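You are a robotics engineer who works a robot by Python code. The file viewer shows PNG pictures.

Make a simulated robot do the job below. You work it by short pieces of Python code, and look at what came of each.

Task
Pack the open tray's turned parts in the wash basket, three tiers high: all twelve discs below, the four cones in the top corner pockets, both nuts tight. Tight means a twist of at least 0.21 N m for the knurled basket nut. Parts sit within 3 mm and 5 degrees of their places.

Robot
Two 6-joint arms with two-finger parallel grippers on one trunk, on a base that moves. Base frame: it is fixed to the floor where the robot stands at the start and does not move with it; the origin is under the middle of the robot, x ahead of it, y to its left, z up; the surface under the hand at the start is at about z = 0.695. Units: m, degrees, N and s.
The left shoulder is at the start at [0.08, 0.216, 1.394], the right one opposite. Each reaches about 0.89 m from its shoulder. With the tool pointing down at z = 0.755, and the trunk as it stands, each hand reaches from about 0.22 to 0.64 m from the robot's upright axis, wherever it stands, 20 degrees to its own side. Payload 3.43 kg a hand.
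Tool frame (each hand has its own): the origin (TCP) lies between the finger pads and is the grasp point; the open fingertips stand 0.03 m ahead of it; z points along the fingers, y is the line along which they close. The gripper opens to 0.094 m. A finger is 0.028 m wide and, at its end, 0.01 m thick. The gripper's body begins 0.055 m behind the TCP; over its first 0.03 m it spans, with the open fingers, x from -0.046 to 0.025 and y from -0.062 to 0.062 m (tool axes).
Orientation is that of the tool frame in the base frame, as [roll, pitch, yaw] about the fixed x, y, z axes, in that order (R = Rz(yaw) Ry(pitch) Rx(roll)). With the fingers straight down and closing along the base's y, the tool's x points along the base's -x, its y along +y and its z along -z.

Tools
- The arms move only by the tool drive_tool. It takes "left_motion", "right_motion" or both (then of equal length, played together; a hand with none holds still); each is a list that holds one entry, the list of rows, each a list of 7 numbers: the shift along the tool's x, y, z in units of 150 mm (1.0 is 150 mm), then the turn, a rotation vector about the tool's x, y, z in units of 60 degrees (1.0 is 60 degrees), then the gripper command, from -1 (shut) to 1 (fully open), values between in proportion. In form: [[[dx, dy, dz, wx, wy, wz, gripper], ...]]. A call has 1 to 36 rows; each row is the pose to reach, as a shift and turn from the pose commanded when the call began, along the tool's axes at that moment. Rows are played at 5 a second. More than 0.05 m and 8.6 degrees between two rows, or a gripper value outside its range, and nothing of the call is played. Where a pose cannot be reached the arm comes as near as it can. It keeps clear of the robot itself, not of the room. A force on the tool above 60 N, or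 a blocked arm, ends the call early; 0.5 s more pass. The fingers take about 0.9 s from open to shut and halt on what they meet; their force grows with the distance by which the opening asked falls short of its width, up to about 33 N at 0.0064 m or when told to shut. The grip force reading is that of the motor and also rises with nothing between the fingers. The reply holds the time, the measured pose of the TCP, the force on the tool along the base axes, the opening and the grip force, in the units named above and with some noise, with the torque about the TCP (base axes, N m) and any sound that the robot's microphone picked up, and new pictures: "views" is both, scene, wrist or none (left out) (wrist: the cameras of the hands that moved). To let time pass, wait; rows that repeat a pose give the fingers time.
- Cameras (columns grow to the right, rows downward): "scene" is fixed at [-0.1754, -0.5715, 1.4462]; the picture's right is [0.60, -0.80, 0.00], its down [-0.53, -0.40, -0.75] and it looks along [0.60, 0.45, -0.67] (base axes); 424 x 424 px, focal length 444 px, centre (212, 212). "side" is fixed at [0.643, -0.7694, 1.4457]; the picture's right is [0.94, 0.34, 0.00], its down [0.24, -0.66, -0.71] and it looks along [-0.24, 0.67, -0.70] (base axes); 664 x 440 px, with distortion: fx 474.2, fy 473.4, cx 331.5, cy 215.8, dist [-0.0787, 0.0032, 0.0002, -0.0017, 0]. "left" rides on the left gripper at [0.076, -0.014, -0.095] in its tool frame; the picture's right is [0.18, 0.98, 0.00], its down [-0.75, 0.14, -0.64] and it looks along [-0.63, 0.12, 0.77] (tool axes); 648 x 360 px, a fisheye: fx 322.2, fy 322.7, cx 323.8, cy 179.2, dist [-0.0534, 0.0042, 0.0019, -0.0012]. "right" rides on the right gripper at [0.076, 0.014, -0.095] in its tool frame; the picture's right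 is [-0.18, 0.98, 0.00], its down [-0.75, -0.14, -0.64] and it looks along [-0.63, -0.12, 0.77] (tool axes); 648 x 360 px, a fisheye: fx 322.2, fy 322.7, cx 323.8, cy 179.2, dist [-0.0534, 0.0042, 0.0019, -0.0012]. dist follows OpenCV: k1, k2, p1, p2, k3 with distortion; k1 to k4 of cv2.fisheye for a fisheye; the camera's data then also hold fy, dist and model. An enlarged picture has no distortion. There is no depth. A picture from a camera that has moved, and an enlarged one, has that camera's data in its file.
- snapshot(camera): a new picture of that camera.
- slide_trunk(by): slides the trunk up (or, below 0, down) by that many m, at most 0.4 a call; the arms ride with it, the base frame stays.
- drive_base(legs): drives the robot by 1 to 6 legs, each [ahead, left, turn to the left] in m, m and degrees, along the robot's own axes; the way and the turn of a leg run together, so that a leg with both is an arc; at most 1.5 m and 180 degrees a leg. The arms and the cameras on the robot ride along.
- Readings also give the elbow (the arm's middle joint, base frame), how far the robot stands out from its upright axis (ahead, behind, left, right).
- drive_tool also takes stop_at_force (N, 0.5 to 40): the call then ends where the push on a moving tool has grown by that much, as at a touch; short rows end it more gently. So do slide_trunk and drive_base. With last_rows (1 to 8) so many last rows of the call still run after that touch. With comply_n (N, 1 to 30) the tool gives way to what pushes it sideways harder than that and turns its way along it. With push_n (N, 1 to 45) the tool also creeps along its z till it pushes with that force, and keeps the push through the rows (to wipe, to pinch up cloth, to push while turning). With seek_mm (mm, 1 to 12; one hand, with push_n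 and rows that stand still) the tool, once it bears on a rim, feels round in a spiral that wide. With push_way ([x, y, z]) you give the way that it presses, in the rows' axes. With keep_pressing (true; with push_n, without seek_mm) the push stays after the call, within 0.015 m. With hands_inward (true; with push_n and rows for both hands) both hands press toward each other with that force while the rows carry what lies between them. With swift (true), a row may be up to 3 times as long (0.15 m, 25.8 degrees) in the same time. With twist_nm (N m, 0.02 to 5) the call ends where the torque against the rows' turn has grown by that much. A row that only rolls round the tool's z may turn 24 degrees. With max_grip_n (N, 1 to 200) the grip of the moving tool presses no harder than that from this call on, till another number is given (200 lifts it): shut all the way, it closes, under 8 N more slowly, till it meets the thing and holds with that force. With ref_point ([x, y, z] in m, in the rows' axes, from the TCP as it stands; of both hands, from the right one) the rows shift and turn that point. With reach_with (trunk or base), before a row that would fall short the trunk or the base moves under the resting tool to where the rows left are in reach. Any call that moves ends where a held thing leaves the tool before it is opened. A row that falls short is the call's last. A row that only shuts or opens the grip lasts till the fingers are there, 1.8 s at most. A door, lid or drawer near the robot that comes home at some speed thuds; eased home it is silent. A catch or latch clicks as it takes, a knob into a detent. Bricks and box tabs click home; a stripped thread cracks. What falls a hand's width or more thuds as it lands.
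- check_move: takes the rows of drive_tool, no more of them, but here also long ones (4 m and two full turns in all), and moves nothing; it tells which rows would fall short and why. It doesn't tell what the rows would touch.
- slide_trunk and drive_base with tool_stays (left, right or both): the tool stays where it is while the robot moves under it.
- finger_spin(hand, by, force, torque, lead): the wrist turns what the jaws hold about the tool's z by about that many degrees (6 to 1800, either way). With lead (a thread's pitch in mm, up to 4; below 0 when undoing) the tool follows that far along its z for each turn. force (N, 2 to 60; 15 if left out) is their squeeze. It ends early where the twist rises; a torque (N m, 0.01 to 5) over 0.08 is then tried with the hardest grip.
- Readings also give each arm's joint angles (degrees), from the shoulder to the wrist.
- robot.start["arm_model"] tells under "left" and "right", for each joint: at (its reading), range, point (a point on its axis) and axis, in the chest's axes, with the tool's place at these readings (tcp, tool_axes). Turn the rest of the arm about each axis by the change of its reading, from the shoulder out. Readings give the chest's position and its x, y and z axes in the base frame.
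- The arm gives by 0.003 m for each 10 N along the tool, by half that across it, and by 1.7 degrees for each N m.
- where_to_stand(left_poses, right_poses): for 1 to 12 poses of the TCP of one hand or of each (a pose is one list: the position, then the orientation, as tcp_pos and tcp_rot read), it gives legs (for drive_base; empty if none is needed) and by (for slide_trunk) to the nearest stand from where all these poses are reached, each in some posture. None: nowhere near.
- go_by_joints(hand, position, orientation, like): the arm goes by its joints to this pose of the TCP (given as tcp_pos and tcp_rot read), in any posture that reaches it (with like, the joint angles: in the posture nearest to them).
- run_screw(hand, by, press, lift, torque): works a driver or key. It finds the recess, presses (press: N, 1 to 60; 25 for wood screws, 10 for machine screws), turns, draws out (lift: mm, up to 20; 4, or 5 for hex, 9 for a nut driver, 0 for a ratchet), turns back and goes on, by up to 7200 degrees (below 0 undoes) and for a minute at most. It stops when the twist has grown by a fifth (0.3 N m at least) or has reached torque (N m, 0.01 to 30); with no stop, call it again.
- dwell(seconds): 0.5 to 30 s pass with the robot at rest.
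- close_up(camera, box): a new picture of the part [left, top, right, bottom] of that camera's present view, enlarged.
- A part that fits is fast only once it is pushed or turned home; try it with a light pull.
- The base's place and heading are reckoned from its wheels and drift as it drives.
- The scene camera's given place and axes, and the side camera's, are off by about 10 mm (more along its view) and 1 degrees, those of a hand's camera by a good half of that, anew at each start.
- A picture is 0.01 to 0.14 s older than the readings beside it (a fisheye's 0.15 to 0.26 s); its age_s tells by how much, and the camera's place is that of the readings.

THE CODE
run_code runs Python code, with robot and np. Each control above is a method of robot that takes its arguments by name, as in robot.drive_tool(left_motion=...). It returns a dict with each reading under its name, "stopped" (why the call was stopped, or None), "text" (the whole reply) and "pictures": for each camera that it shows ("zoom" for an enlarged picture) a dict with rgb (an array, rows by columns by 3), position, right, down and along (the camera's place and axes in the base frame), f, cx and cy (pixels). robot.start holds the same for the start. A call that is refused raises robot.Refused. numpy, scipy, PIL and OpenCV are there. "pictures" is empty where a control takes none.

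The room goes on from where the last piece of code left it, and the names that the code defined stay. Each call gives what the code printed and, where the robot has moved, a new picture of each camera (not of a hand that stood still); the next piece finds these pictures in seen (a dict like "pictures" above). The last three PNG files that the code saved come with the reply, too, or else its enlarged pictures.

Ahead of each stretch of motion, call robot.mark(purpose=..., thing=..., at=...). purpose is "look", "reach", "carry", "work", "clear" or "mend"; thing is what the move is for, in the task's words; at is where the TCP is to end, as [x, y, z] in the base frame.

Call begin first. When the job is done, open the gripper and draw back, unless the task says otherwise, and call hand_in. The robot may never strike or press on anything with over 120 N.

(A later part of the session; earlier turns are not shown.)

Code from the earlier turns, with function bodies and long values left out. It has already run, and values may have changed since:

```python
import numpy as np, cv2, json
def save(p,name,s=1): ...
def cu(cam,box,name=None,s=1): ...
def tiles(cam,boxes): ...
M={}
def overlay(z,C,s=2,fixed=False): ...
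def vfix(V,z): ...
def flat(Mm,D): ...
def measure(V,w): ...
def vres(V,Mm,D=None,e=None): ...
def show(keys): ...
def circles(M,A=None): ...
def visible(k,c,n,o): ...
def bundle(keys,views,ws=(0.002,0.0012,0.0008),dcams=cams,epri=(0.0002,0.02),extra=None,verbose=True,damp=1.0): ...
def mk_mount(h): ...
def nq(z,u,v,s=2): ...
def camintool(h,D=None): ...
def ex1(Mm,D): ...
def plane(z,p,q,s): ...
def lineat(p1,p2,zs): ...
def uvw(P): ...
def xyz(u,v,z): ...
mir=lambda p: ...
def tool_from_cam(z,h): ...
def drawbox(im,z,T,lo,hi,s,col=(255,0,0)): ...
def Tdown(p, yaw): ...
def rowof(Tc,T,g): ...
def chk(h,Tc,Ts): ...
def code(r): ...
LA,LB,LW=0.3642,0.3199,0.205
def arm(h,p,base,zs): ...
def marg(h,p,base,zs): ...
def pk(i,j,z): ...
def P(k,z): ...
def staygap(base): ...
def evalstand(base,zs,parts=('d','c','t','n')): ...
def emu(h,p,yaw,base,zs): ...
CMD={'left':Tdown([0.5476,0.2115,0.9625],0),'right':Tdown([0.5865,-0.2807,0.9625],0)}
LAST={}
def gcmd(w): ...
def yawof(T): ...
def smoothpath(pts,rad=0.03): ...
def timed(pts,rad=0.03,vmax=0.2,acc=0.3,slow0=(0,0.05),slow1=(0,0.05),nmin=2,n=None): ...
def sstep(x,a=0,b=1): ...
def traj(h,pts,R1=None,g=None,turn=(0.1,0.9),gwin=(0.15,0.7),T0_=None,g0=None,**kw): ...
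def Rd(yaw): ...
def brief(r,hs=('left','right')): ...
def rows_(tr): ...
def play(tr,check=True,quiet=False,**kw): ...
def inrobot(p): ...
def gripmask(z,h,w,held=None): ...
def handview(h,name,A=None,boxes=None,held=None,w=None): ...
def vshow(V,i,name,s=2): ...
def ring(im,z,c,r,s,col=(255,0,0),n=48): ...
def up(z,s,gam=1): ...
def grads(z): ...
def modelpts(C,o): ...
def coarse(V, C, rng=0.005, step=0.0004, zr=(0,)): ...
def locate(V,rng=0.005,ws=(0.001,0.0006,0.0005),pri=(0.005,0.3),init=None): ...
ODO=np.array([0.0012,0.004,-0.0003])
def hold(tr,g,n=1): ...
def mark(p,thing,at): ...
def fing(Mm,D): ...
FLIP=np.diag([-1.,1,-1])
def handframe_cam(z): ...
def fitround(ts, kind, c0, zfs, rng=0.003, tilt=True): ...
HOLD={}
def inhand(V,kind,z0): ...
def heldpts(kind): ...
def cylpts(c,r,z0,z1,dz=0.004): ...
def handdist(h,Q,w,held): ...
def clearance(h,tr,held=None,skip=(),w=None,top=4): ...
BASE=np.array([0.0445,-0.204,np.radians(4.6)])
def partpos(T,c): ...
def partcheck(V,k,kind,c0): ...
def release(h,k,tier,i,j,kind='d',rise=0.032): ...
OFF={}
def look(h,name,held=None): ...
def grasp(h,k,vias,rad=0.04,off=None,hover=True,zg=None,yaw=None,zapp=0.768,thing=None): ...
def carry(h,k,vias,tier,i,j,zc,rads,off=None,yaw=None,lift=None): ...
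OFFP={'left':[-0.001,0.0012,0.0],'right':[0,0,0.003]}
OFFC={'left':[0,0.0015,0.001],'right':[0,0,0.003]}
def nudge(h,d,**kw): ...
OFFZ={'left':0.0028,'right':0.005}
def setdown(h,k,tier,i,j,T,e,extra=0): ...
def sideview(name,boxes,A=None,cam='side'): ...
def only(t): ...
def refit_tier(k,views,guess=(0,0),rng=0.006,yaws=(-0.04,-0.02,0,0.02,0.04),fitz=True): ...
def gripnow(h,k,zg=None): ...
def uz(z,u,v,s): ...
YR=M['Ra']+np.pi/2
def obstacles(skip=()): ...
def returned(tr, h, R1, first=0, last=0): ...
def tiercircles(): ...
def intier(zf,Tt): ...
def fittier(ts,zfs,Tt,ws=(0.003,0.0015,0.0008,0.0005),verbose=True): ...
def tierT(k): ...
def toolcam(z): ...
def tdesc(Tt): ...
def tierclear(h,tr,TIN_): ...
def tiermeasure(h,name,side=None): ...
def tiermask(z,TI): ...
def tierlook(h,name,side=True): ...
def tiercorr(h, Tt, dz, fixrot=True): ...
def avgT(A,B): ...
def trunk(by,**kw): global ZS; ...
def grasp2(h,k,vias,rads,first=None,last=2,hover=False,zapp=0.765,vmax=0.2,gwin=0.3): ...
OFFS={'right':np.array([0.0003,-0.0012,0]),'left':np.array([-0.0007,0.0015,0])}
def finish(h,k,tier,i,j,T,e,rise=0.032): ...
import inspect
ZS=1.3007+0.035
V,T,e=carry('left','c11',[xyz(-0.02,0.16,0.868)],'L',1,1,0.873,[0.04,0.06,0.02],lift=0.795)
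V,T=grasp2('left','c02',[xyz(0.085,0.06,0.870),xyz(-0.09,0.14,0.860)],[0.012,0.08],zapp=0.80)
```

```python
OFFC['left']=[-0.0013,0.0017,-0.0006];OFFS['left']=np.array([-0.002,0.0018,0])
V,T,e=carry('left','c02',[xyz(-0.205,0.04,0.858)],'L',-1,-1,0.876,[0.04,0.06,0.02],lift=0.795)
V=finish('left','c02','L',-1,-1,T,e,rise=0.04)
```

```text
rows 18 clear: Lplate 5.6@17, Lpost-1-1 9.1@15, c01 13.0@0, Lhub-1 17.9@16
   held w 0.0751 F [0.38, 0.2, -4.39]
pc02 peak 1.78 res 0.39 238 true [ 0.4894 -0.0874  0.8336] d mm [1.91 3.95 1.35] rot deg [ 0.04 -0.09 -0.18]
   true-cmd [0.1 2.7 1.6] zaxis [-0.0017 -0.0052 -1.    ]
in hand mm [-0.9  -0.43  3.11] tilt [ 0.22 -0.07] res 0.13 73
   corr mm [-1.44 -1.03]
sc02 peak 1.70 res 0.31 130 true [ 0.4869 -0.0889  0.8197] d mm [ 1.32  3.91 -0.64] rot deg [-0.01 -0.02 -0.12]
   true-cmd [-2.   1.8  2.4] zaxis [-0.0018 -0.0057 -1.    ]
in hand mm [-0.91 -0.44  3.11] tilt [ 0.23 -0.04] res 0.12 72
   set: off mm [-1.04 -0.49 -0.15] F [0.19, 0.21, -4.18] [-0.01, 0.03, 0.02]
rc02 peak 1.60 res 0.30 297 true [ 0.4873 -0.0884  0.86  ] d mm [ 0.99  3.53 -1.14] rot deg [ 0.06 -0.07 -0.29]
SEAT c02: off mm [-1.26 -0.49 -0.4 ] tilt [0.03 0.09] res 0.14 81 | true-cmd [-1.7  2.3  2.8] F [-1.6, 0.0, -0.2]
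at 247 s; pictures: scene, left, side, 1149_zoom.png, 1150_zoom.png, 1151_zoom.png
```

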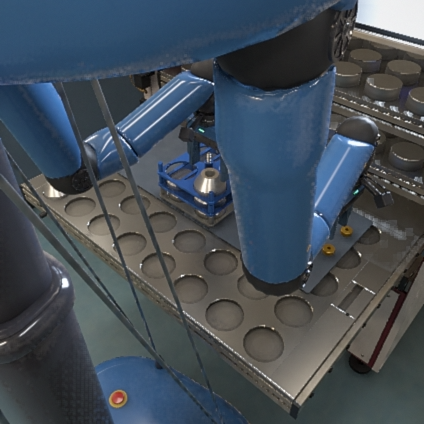

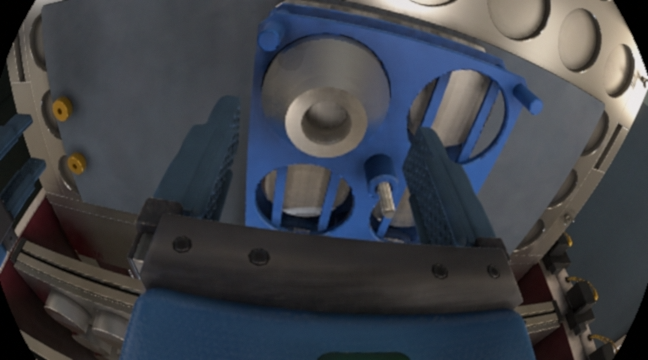

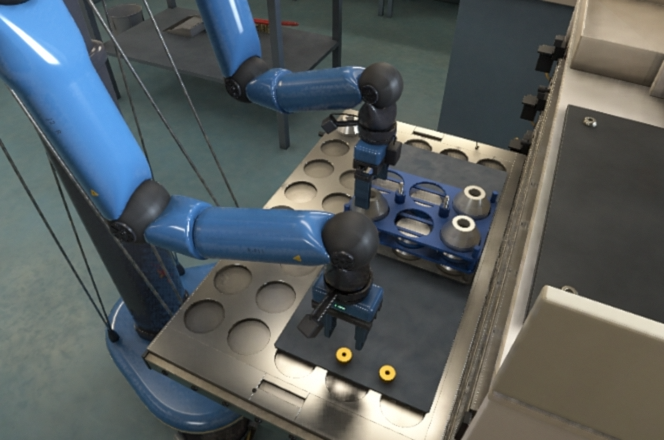

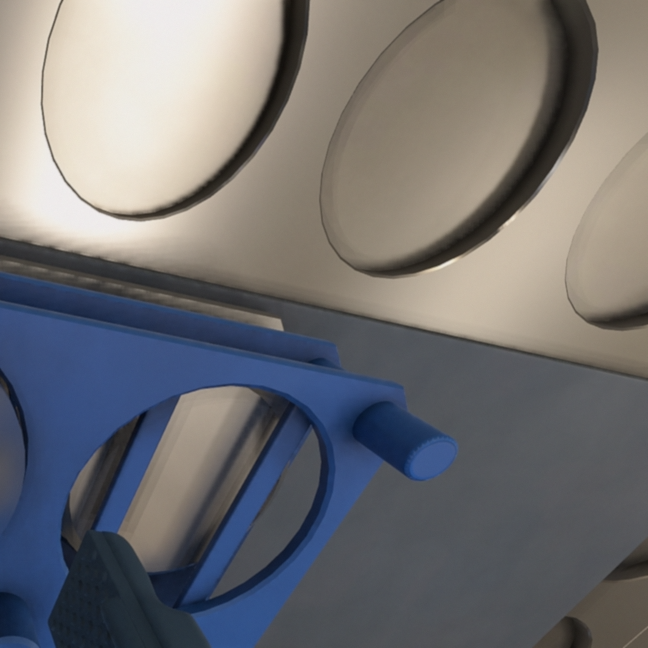

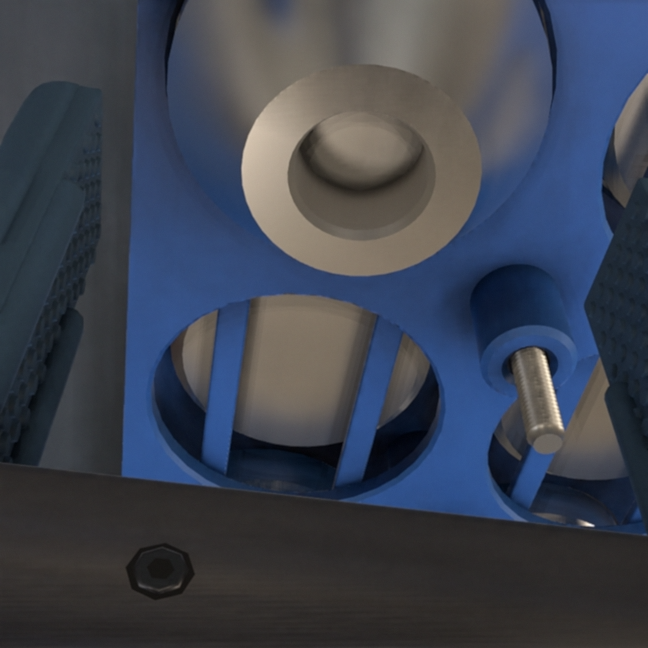

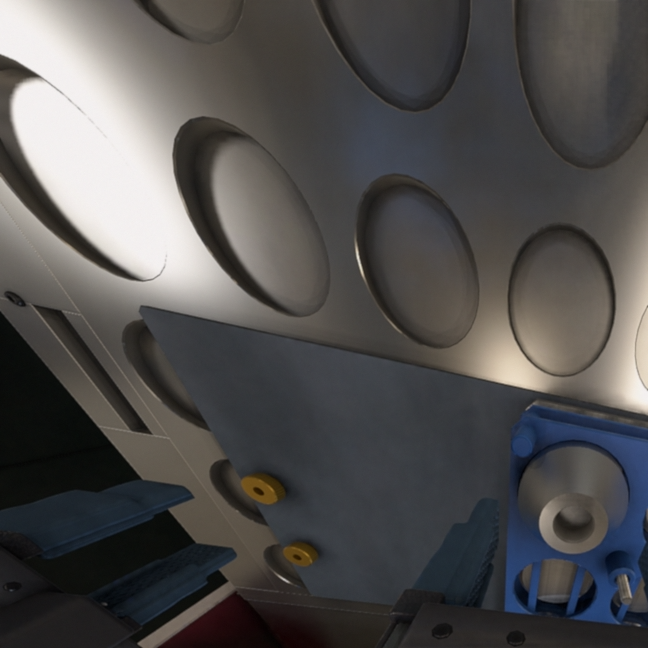

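```python
OFFP['left']=[-0.0016,0.0013,0.001]
V,T=grasp2('left','c01',[xyz(-0.165,-0.025,0.862)],[0.04],zapp=0.80)
print('overlap mm',(HOLD['left'][2]-M['cch']+M['zf'])*1000)
```

```text
rows 20 clear: c01 3.9@19, c02 16.6@2, Lpost-1-1 19.4@1, rod-1 28.7@0
   grip w 0.0747 F [0.09, 0.12, 0.14] [-0.01, -0.08, 0.0]
gc01 peak nan res nan 0 true [0.3191 0.2893 0.7282] d mm [-0.  0.  0.] rot deg [-0. -0.  0.]
   true-cmd [-3.6 -3.2  2.3] zaxis [-0.0026 -0.0071 -1.    ]
in hand mm [ 0.09 -0.47  3.82] tilt [ 0.3  -0.04] res 0.15 71
overlap mm 5.584460045799947
at 253 s; pictures: scene, left, side, 1157_zoom.png, 1158_zoom.png, 1159_zoom.png
```

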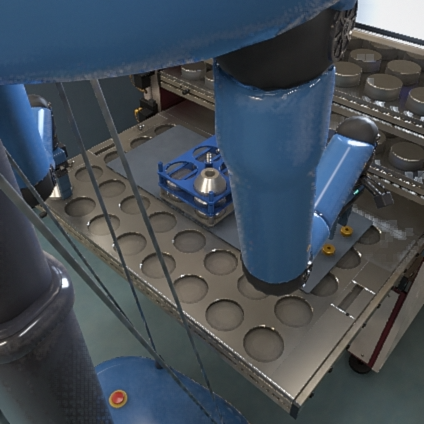

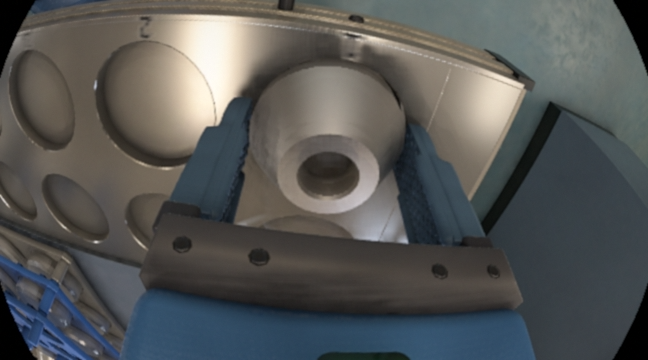

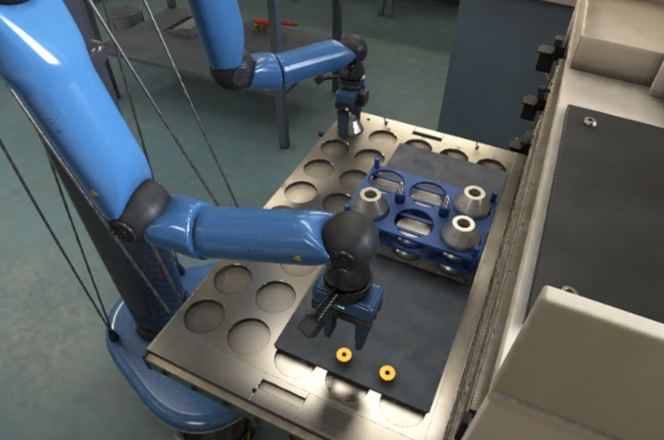

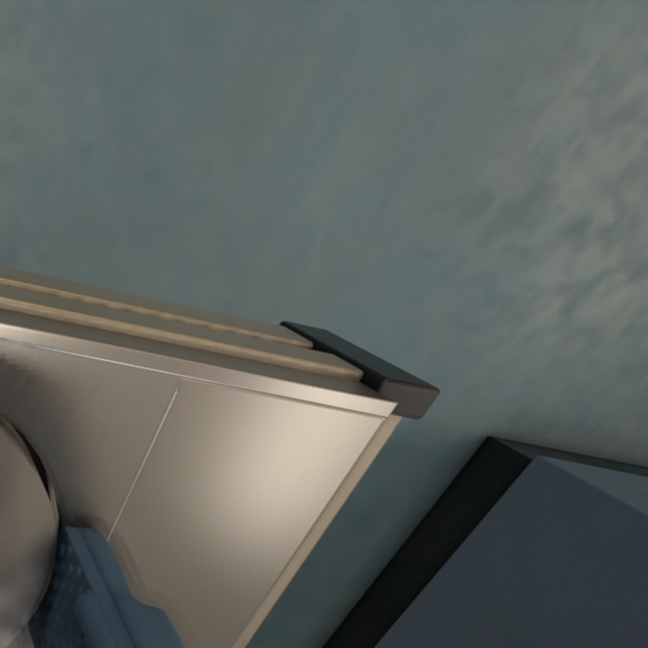

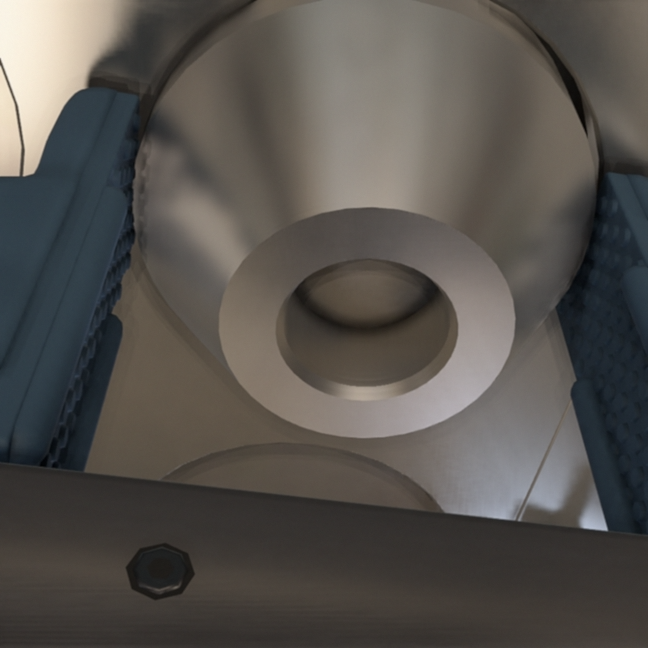

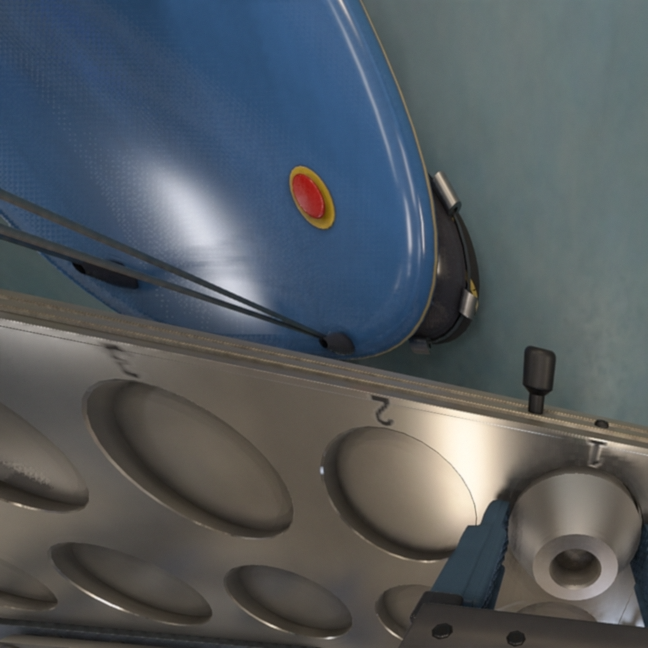

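```python
OFFC['left']=[-0.0018,0.002,0.0];OFFS['left']=np.array([-0.0022,0.002,0]);OFFZ['left']=0.0032
V,T,e=carry('left','c01',[xyz(-0.18,0.16,0.862)],'L',-1,1,0.876,[0.04,0.05,0.02],lift=0.795)
e=e.copy();e[:2]+=0.35*(OFF['left']-OFFS['left'])[:2]
V=finish('left','c01','L',-1,1,T,e,rise=0.04)
```

```text
rows 18 clear: Lplate 5.1@17, Lpost-11 8.9@15, c02 10.1@17, Lhub-1 16.0@16
   held w 0.0747 F [0.03, -0.17, -3.81]
pc01 peak 1.88 res 0.24 254 true [0.4978 0.0073 0.8304] d mm [ 1.88  4.92 -1.17] rot deg [ 0.06 -0.16 -0.22]
   true-cmd [-0.5  3.1 -0.2] zaxis [-0.003  -0.0059 -1.    ]
in hand mm [ 0.13 -0.47  3.87] tilt [0.29 0.03] res 0.18 76
   corr mm [-1.37 -1.11]
sc01 peak 1.81 res 0.24 179 true [0.4969 0.0058 0.8189] d mm [ 0.99  4.11 -1.25] rot deg [ 0.    0.01 -0.2 ]
   true-cmd [-1.5  1.8  3. ] zaxis [-0.0023 -0.0055 -1.    ]
in hand mm [ 0.11 -0.47  3.88] tilt [0.31 0.03] res 0.17 75
   set: off mm [ 0.42 -0.4  -0.19] F [0.71, 0.95, 0.35] [-0.03, 0.12, 0.0]
rc01 peak 1.82 res 0.22 306 true [0.4974 0.0058 0.8586] d mm [ 0.86  4.12 -0.44] rot deg [-0.   -0.04 -0.21]
SEAT c01: off mm [ 0.62 -0.65 -0.61] tilt [-0.12  0.09] res 0.13 79 | true-cmd [-1.   1.8  2.8] F [0.7, -0.4, 0.7]
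at 261 s; pictures: scene, left, side, 1179_zoom.png, 1180_zoom.png, 1181_zoom.png
```

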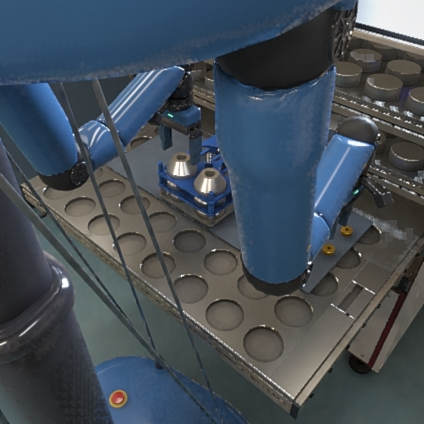

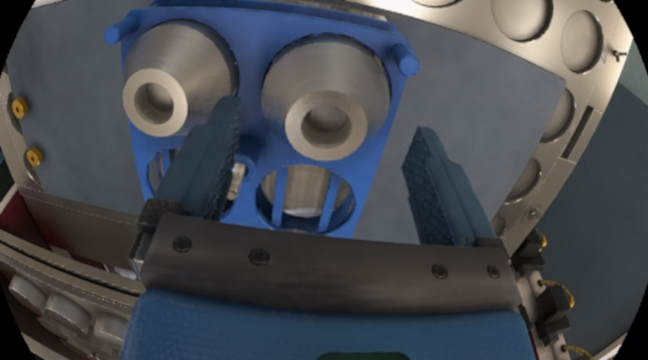

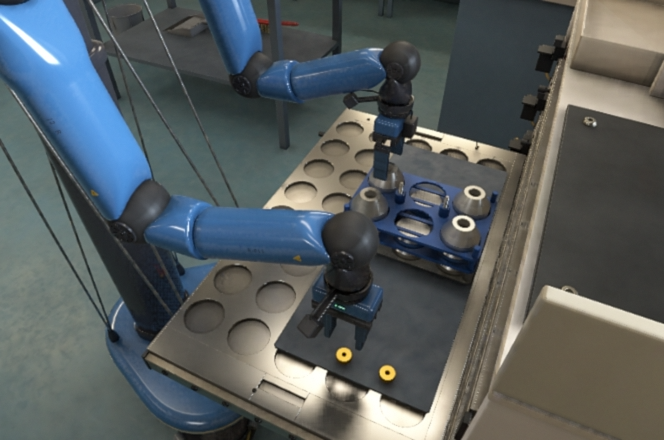

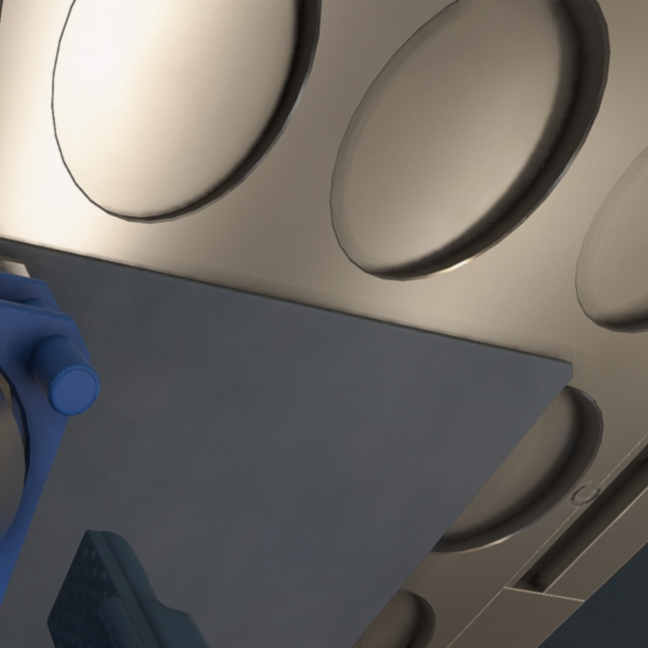

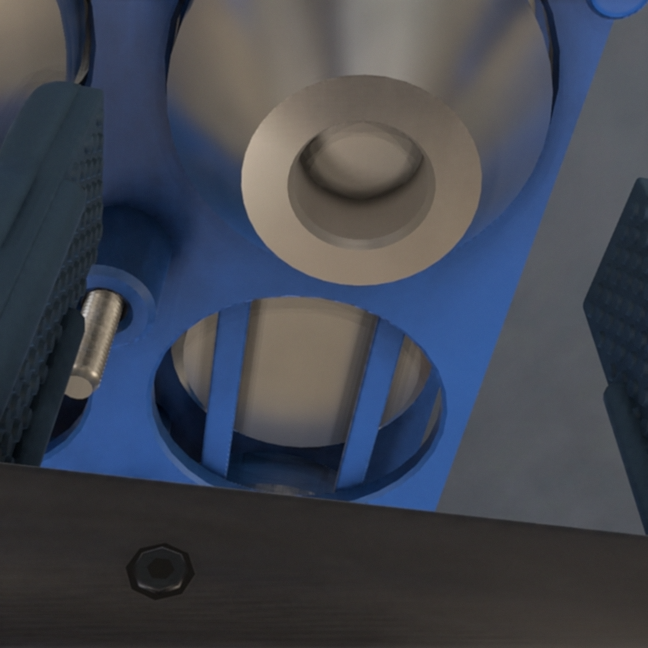

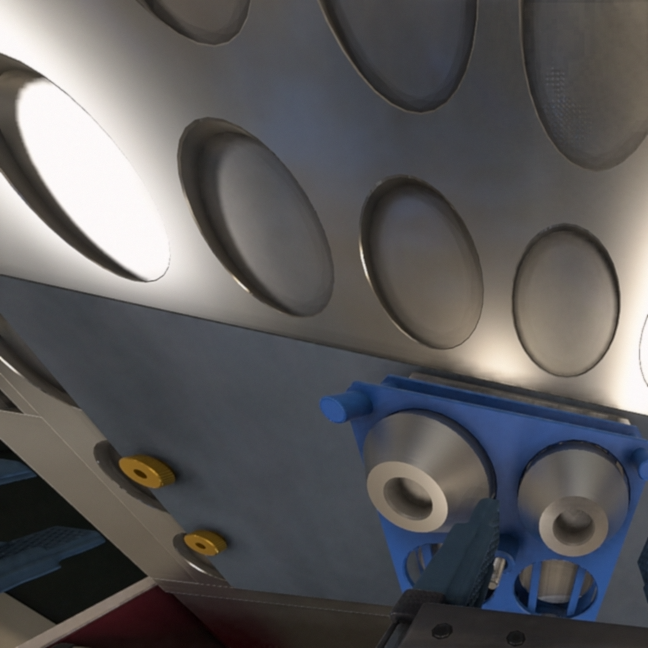

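```python
print(LW,LA,LB,ZS)
za=cu('left',[0,85,60,135]);zb=cu('side',[325,340,405,390]);zc=cu('right',[185,55,355,140])
save(za,'a.png',1);save(zb,'b.png',2);save(zc,'c.png',2)
for zs in (1.335,1.32,1.31,1.30,1.29):
    s=f'{zs}: '
    for nm,p_ in (('nn',P('nn',0.735)),('nf',P('nf',0.735)),('near hi',xyz(-0.0475,0,0.885)),('near lo',xyz(-0.0475,0,0.843)),('far hi',xyz(0.0475,0,0.885)),('far lo',xyz(0.0475,0,0.843))):
        a=arm('right',p_,BASE,zs);s+=f"{nm} c {a['c']:.3f} pitch {a['pitch']:.0f} elz {a['el'][2]:.3f} | "
    print(s)
print(robot.start['arm_model']['right'])
```

```text
0.205 0.3642 0.3199 1.3356999999999999
1.335: nn c 0.556 pitch -7 elz 0.978 | nf c 0.614 pitch -12 elz 1.006 | near hi c 0.593 pitch 8 elz 1.047 | near lo c 0.612 pitch 1 elz 1.045 | far hi c 0.655 pitch -4 elz 1.112 | far lo c 0.672 pitch -14 elz 1.124 | 
1.32: nn c 0.545 pitch -4 elz 0.963 | nf c 0.604 pitch -9 elz 0.990 | near hi c 0.587 pitch 10 elz 1.034 | near lo c 0.605 pitch 3 elz 1.030 | far hi c 0.649 pitch -1 elz 1.096 | far lo c 0.665 pitch -10 elz 1.103 | 
1.31: nn c 0.538 pitch -2 elz 0.953 | nf c 0.598 pitch -7 elz 0.979 | near hi c 0.583 pitch 12 elz 1.025 | near lo c 0.600 pitch 5 elz 1.021 | far hi c 0.646 pitch 1 elz 1.086 | far lo c 0.661 pitch -8 elz 1.090 | 
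1.3: nn c 0.532 pitch -1 elz 0.943 | nf c 0.592 pitch -5 elz 0.969 | near hi c 0.580 pitch 13 elz 1.017 | near lo c 0.596 pitch 7 elz 1.012 | far hi c 0.643 pitch 2 elz 1.077 | far lo c 0.658 pitch -5 elz 1.078 | 
1.29: nn c 0.525 pitch 1 elz 0.933 | nf c 0.586 pitch -3 elz 0.958 | near hi c 0.576 pitch 15 elz 1.008 | near lo c 0.592 pitch 8 elz 1.002 | far hi c 0.639 pitch 4 elz 1.067 | far lo c 0.654 pitch -3 elz 1.067 | 
{'at': [7.39, 27.41, 0.0, 83.21, -0.01, -110.63, -7.38], 'range': [[-107.0, 107.0], [-66.0, 124.0], [0.0, 0.0], [2.0, 147.0], [-164.0, 164.0], [-115.0, 115.0], [-172.0, 172.0]], 'point': [[0.0796, -0.2156, 0.1021], [0.0796, -0.2156, 0.0002], [0.1293, -0.222, -0.0963], [0.2778, -0.2413, -0.3044], [0.385, -0.2552, -0.3032], [0.5854, -0.2812, -0.2271], [0.5854, -0.2812, -0.2971]], 'axis': [[0.0003, 0.0, -1.0], [-0.1285, -0.9917, 0.0], [0.0, 0.0, 0.0], [-0.1285, -0.9917, 0.0], [0.928, -0.1203, 0.3525], [-0.1286, -0.9917, 0.0001], [0.0002, -0.0001, -1.0]], 'slides': [False, False, False, False, False, False, False], 'tcp': [0.5855, -0.2812, -0.4321], 'tool_axes': [[-1.0, 0.0001, -0.0002], [0.0001, 1.0, -0.0001], [0.0002, -0.0001, -1.0]]}
at 261 s; pictures: a.png, b.png, c.png
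```

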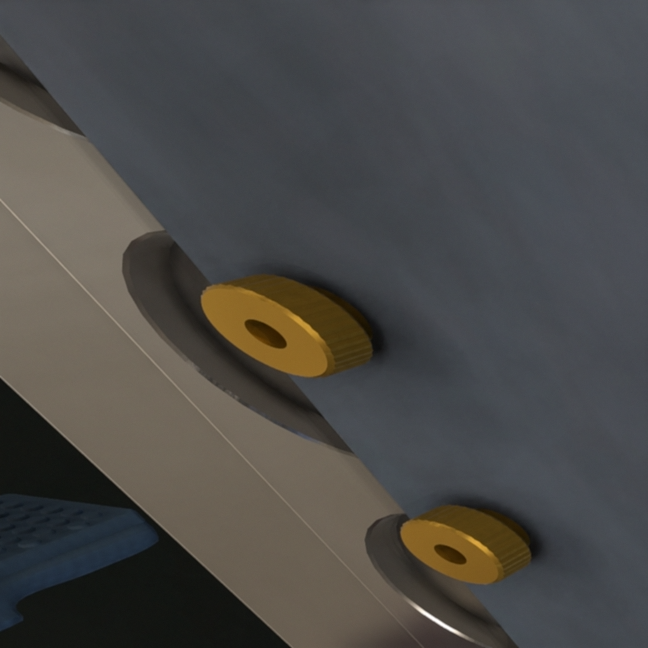

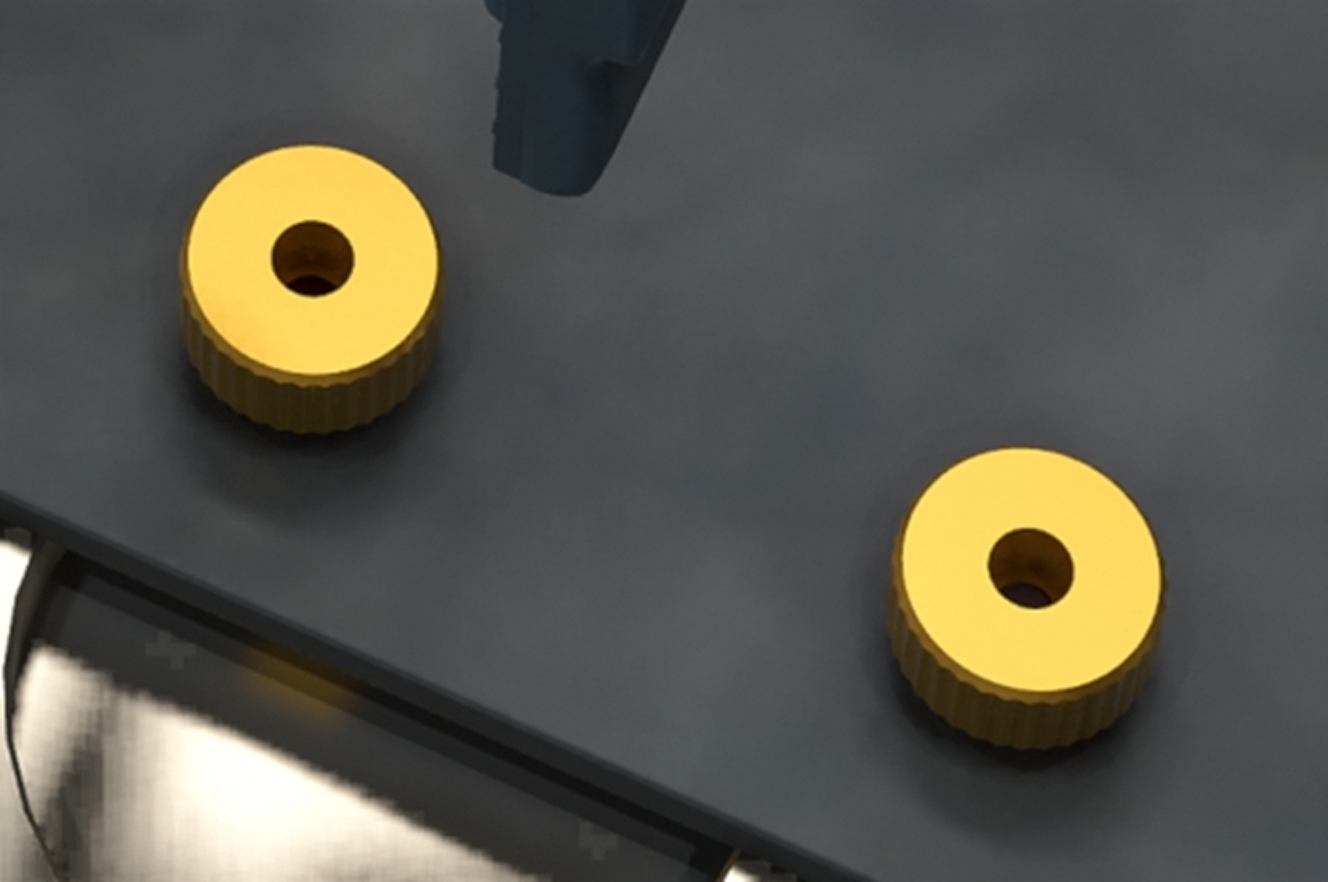

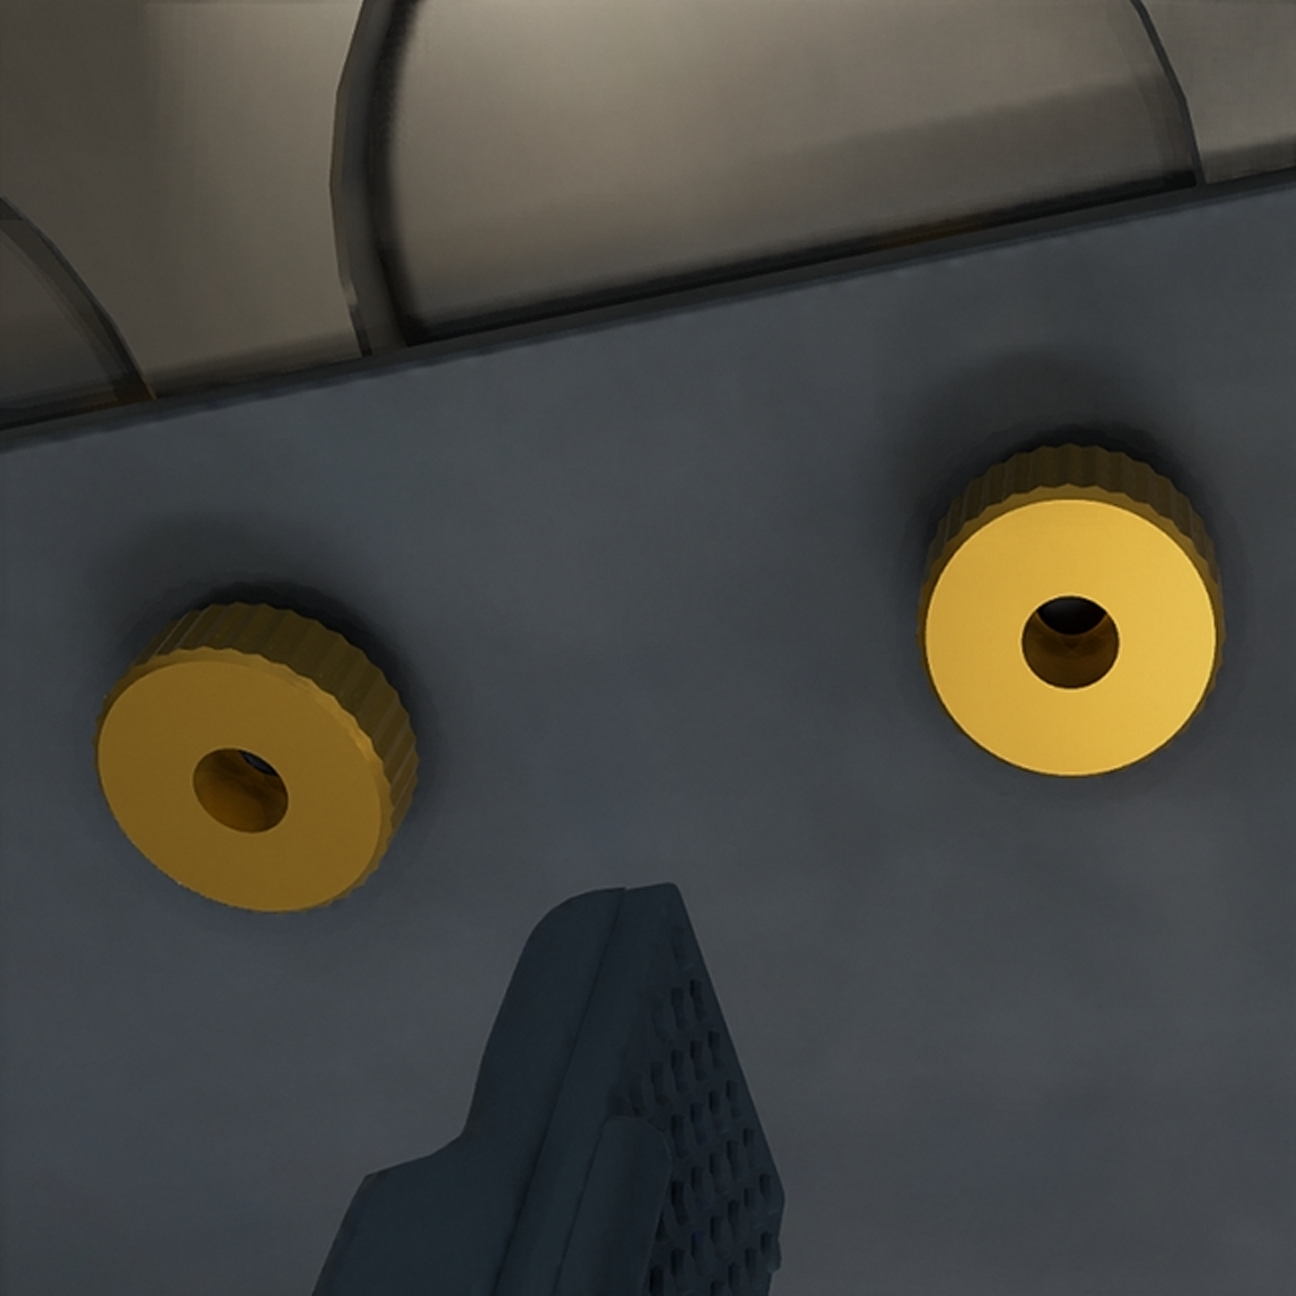

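```python
pk_=xyz(-0.20,0.27,0.862);mark('clear','cone',pk_)
tr=traj('left',[xyz(-0.125,0.065,0.868),pk_],rad=0.03)
assert clearance('left',tr)>0.004
r=play({'left':tr},quiet=True)
mark('reach','nut',P('nn',0.7355))
z0=CMD['right'][2,3];z0l=CMD['left'][2,3]
r=trunk(-0.035)
CMD['right'][2,3]=0.765;CMD['left'][2,3]=z0l-0.035;ZS=1.3007
print(CMD['right'][:3,3])
```

```text
rows 10 clear: c01 13.0@2, c02 19.8@0, Lpost-11 24.1@1, Lhub-1 28.5@0
trunk -0.033399999999999874 1.2997
t=264.6 stopped=None
 left: pos [0.409, 0.2337, 0.8281] rot [-179.9, -0.1, 174.3] F [0.0, -0.4, 0.1] Tq [0.02, 0.02, -0.01] w 0.0857 gf 0.1 j [31.5, 5.2, 0.0, 108.4, 0.0, -113.8, -41.7] | meas-cmd [-5.  -3.8 -0.5]
 right: pos [0.5327, -0.3924, 0.771] rot [-179.9, -0.2, -96.0] F [0.4, 0.4, 0.8] Tq [-0.01, -0.02, 0.01] w 0.0438 gf 0.0 j [0.7, 6.1, 0.0, 96.6, -0.2, -102.6, -80.4] | meas-cmd [ 1.3 -5.1  6.9]
[ 0.5314 -0.3873  0.765 ]
at 265 s; pictures: scene, right, left, side
```

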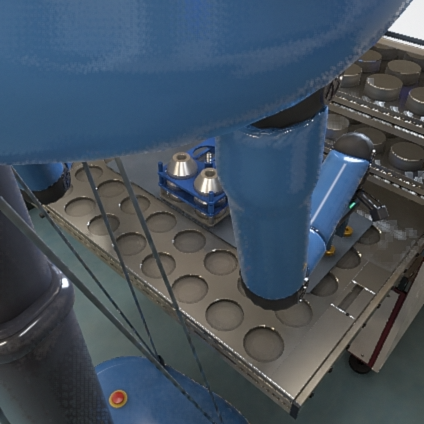

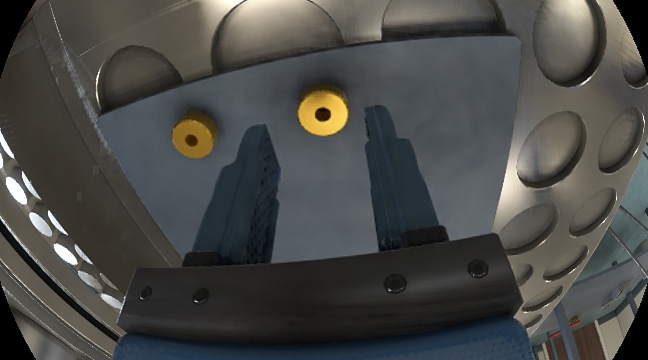

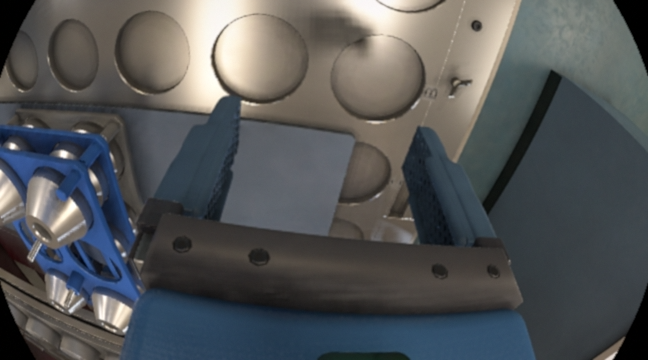

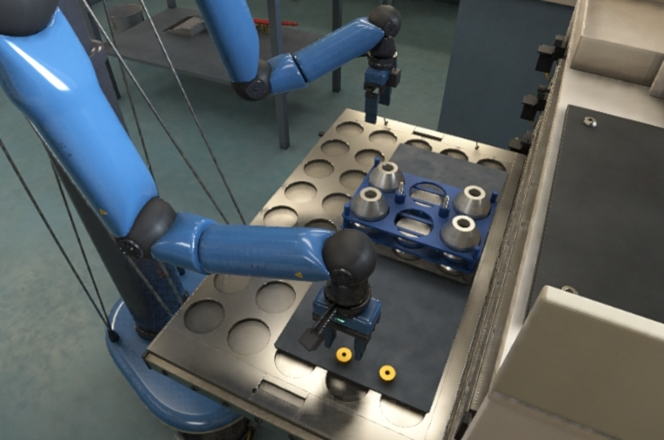

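```python
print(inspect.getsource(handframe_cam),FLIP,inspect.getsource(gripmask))
NB=[[270,60,380,165],[150,85,250,180]]
V=handview('right','hn',boxes=NB);T,Tn=locate(V,init=ODO);OFF['right']=T[:3,3]-CMD['right'][:3,3];print(OFF['right']*1000,T[:3,2])
z=V['tiles'][0];c,tl,m,n=fitround([z],'n',[0,0,M['nnz']-T[2,3]],[handframe_cam(z)],tilt=False);print(c*1000,tl,m,n,partpos(T,c))
vshow(V,0,'a.png');vshow(V,1,'b.png')
```

```text
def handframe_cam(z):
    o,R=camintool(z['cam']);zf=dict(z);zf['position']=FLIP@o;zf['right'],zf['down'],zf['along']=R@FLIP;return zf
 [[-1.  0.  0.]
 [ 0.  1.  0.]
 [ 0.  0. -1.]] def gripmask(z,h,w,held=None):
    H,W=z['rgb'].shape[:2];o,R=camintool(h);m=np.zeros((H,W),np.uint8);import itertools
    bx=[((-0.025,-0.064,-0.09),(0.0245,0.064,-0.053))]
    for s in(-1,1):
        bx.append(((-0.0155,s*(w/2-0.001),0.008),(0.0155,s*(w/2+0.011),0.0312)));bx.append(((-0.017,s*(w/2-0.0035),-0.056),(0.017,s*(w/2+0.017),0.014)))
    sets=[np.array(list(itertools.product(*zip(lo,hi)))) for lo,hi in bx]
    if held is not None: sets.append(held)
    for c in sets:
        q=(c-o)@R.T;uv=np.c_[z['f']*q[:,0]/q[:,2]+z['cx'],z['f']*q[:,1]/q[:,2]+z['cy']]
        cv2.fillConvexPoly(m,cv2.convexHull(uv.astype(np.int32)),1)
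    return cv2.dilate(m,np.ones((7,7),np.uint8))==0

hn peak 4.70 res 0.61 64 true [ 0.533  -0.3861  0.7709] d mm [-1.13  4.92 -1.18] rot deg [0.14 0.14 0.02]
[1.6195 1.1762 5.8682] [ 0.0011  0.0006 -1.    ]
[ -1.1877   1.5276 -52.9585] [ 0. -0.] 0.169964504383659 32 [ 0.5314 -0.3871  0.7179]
at 265 s; pictures: a.png, b.png
```

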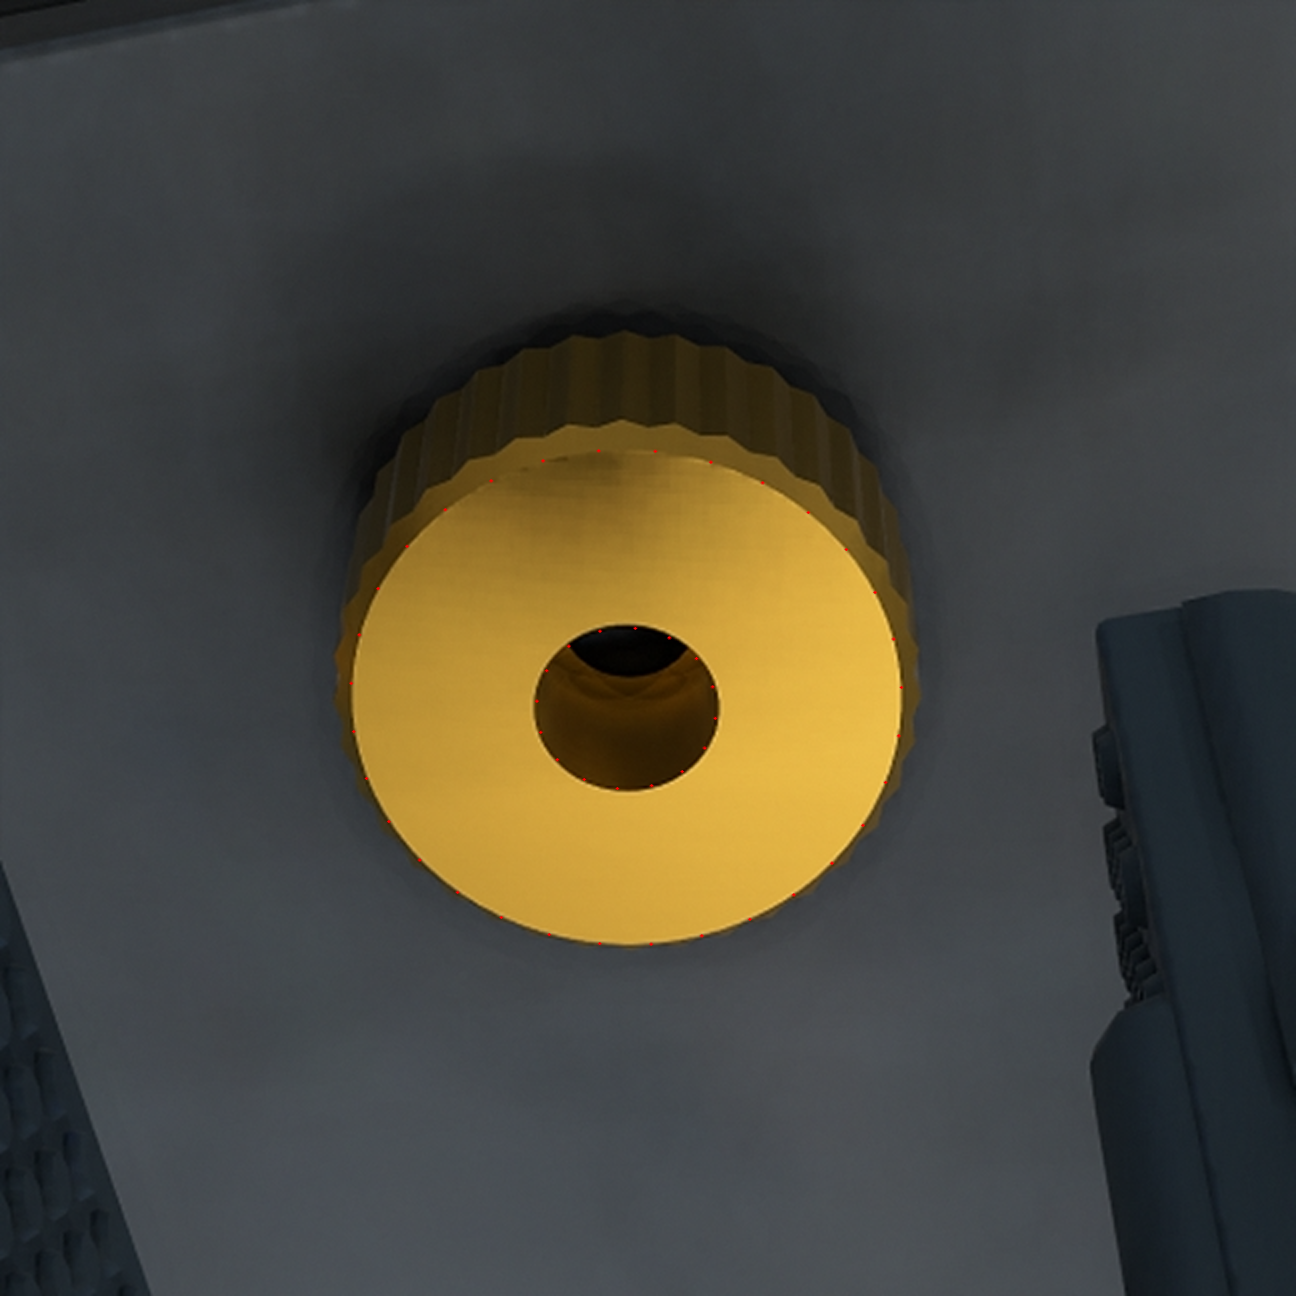

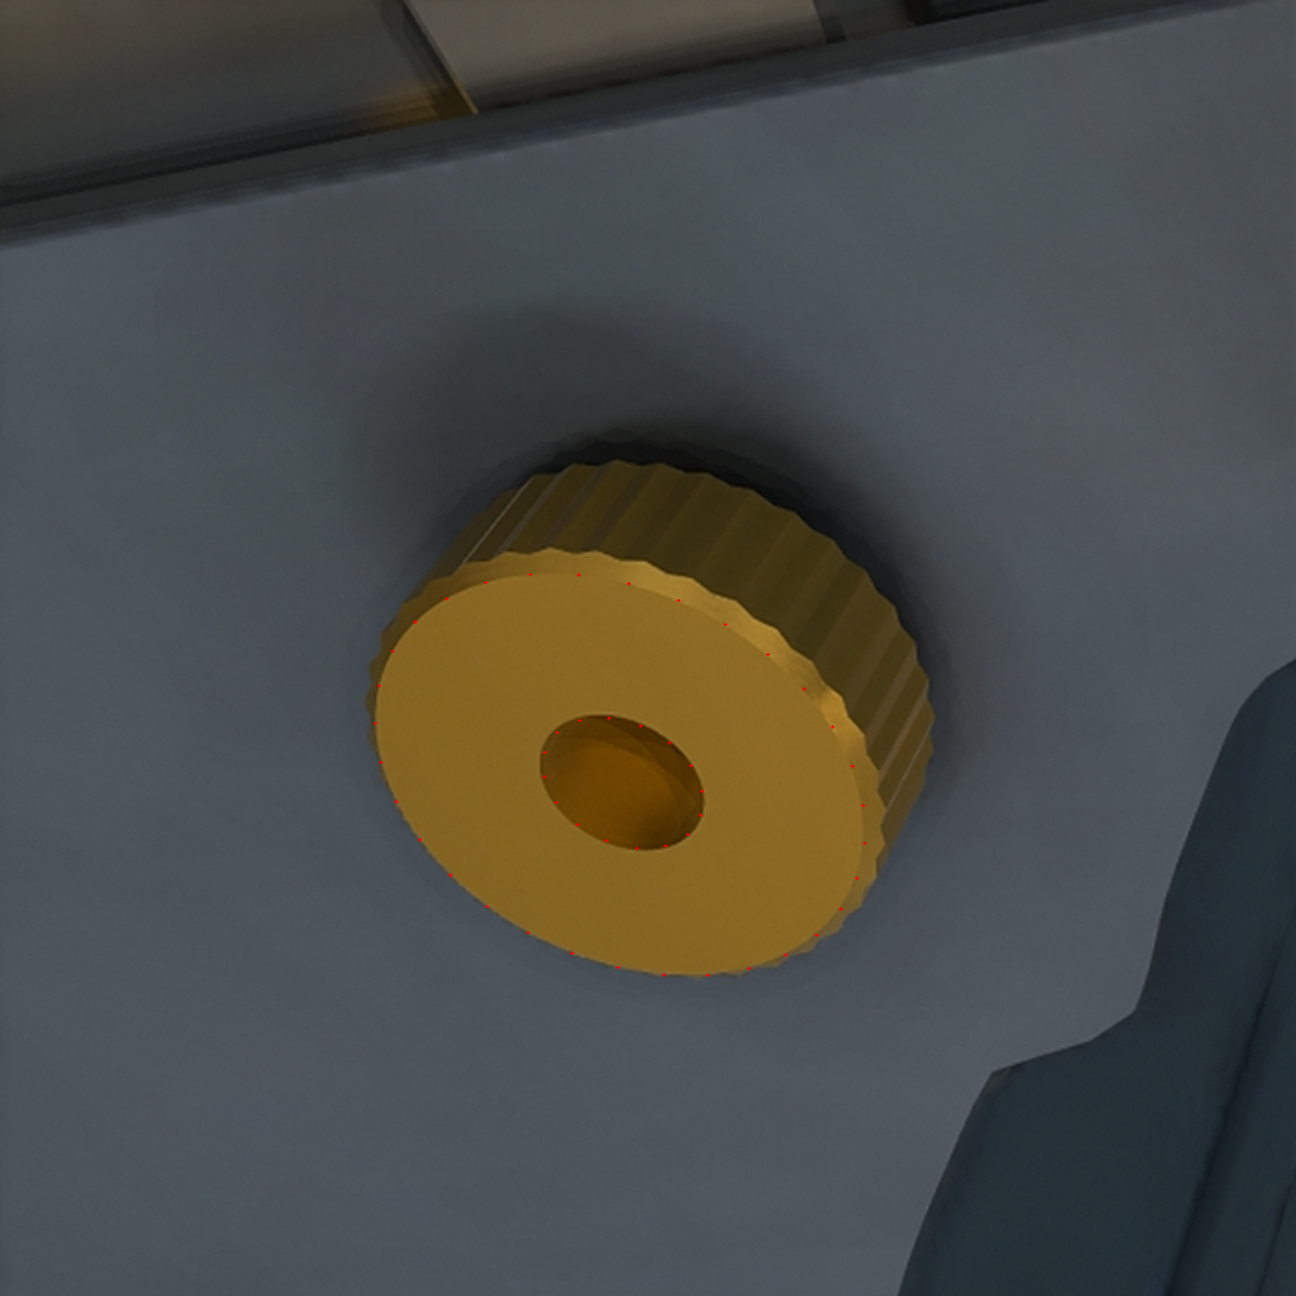

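```python
M['rni']=0.0044
ZN=0.7352;p=P('nn',ZN)-[0.0014,0.0003,0.004];mark('reach','nut',P('nn',ZN))
tr=traj('right',[[p[0],p[1],0.753],p],Rd(YR),rad=0.005,vmax=0.045,slow1=(0.008,0.03))
assert clearance('right',tr)>0.004
r=play({'right':hold(tr,gcmd(0.044),3)})
NH=[[270,85,385,200]]
def nutinhand(h='right',z0=-0.017,tilt=True):
    z=tiles(h,NH)[0];z['mask']=gripmask(z,h,LAST['r'][h+'_width']+0.003)
    c,tl,m,n=fitround([z],'n',[0,0,z0],[handframe_cam(z)],tilt=tilt);print('nut in hand mm',np.round(c*1000,2),'tilt',np.round(tl,2),'res %.2f'%m,n)
    zf=handframe_cam(z);save(overlay(zf,{'nXt':(*c,M['rn']),'nXi':(*c,M['rni'])},2,True),'n.png');return c,tl
c,tl=nutinhand(tilt=False)
```

```text
rows 5 clear: nn 6.7@2, nf 29.9@4
t=266.2 stopped=None
 right: pos [0.5311, -0.3919, 0.738] rot [-179.9, -0.2, -96.0] F [1.0, 0.0, -0.3] Tq [-0.03, 0.01, 0.03] w 0.0438 gf 0.1 j [0.8, 5.5, 0.0, 91.2, -0.2, -96.6, -80.4] | meas-cmd [ 1.1 -4.3  6.8]
 left_mean force: [-0.54, 0.59, 0.08]
 right_mean force: [0.15, -0.27, -0.2]
 right joints allow a turn about the tool's z of: [250.0, -90.0]
nut in hand mm [ -0.75  -0.52 -18.32] tilt [ 0. -0.] res 0.11 32
at 266 s; pictures: scene, right, side, n.png
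```

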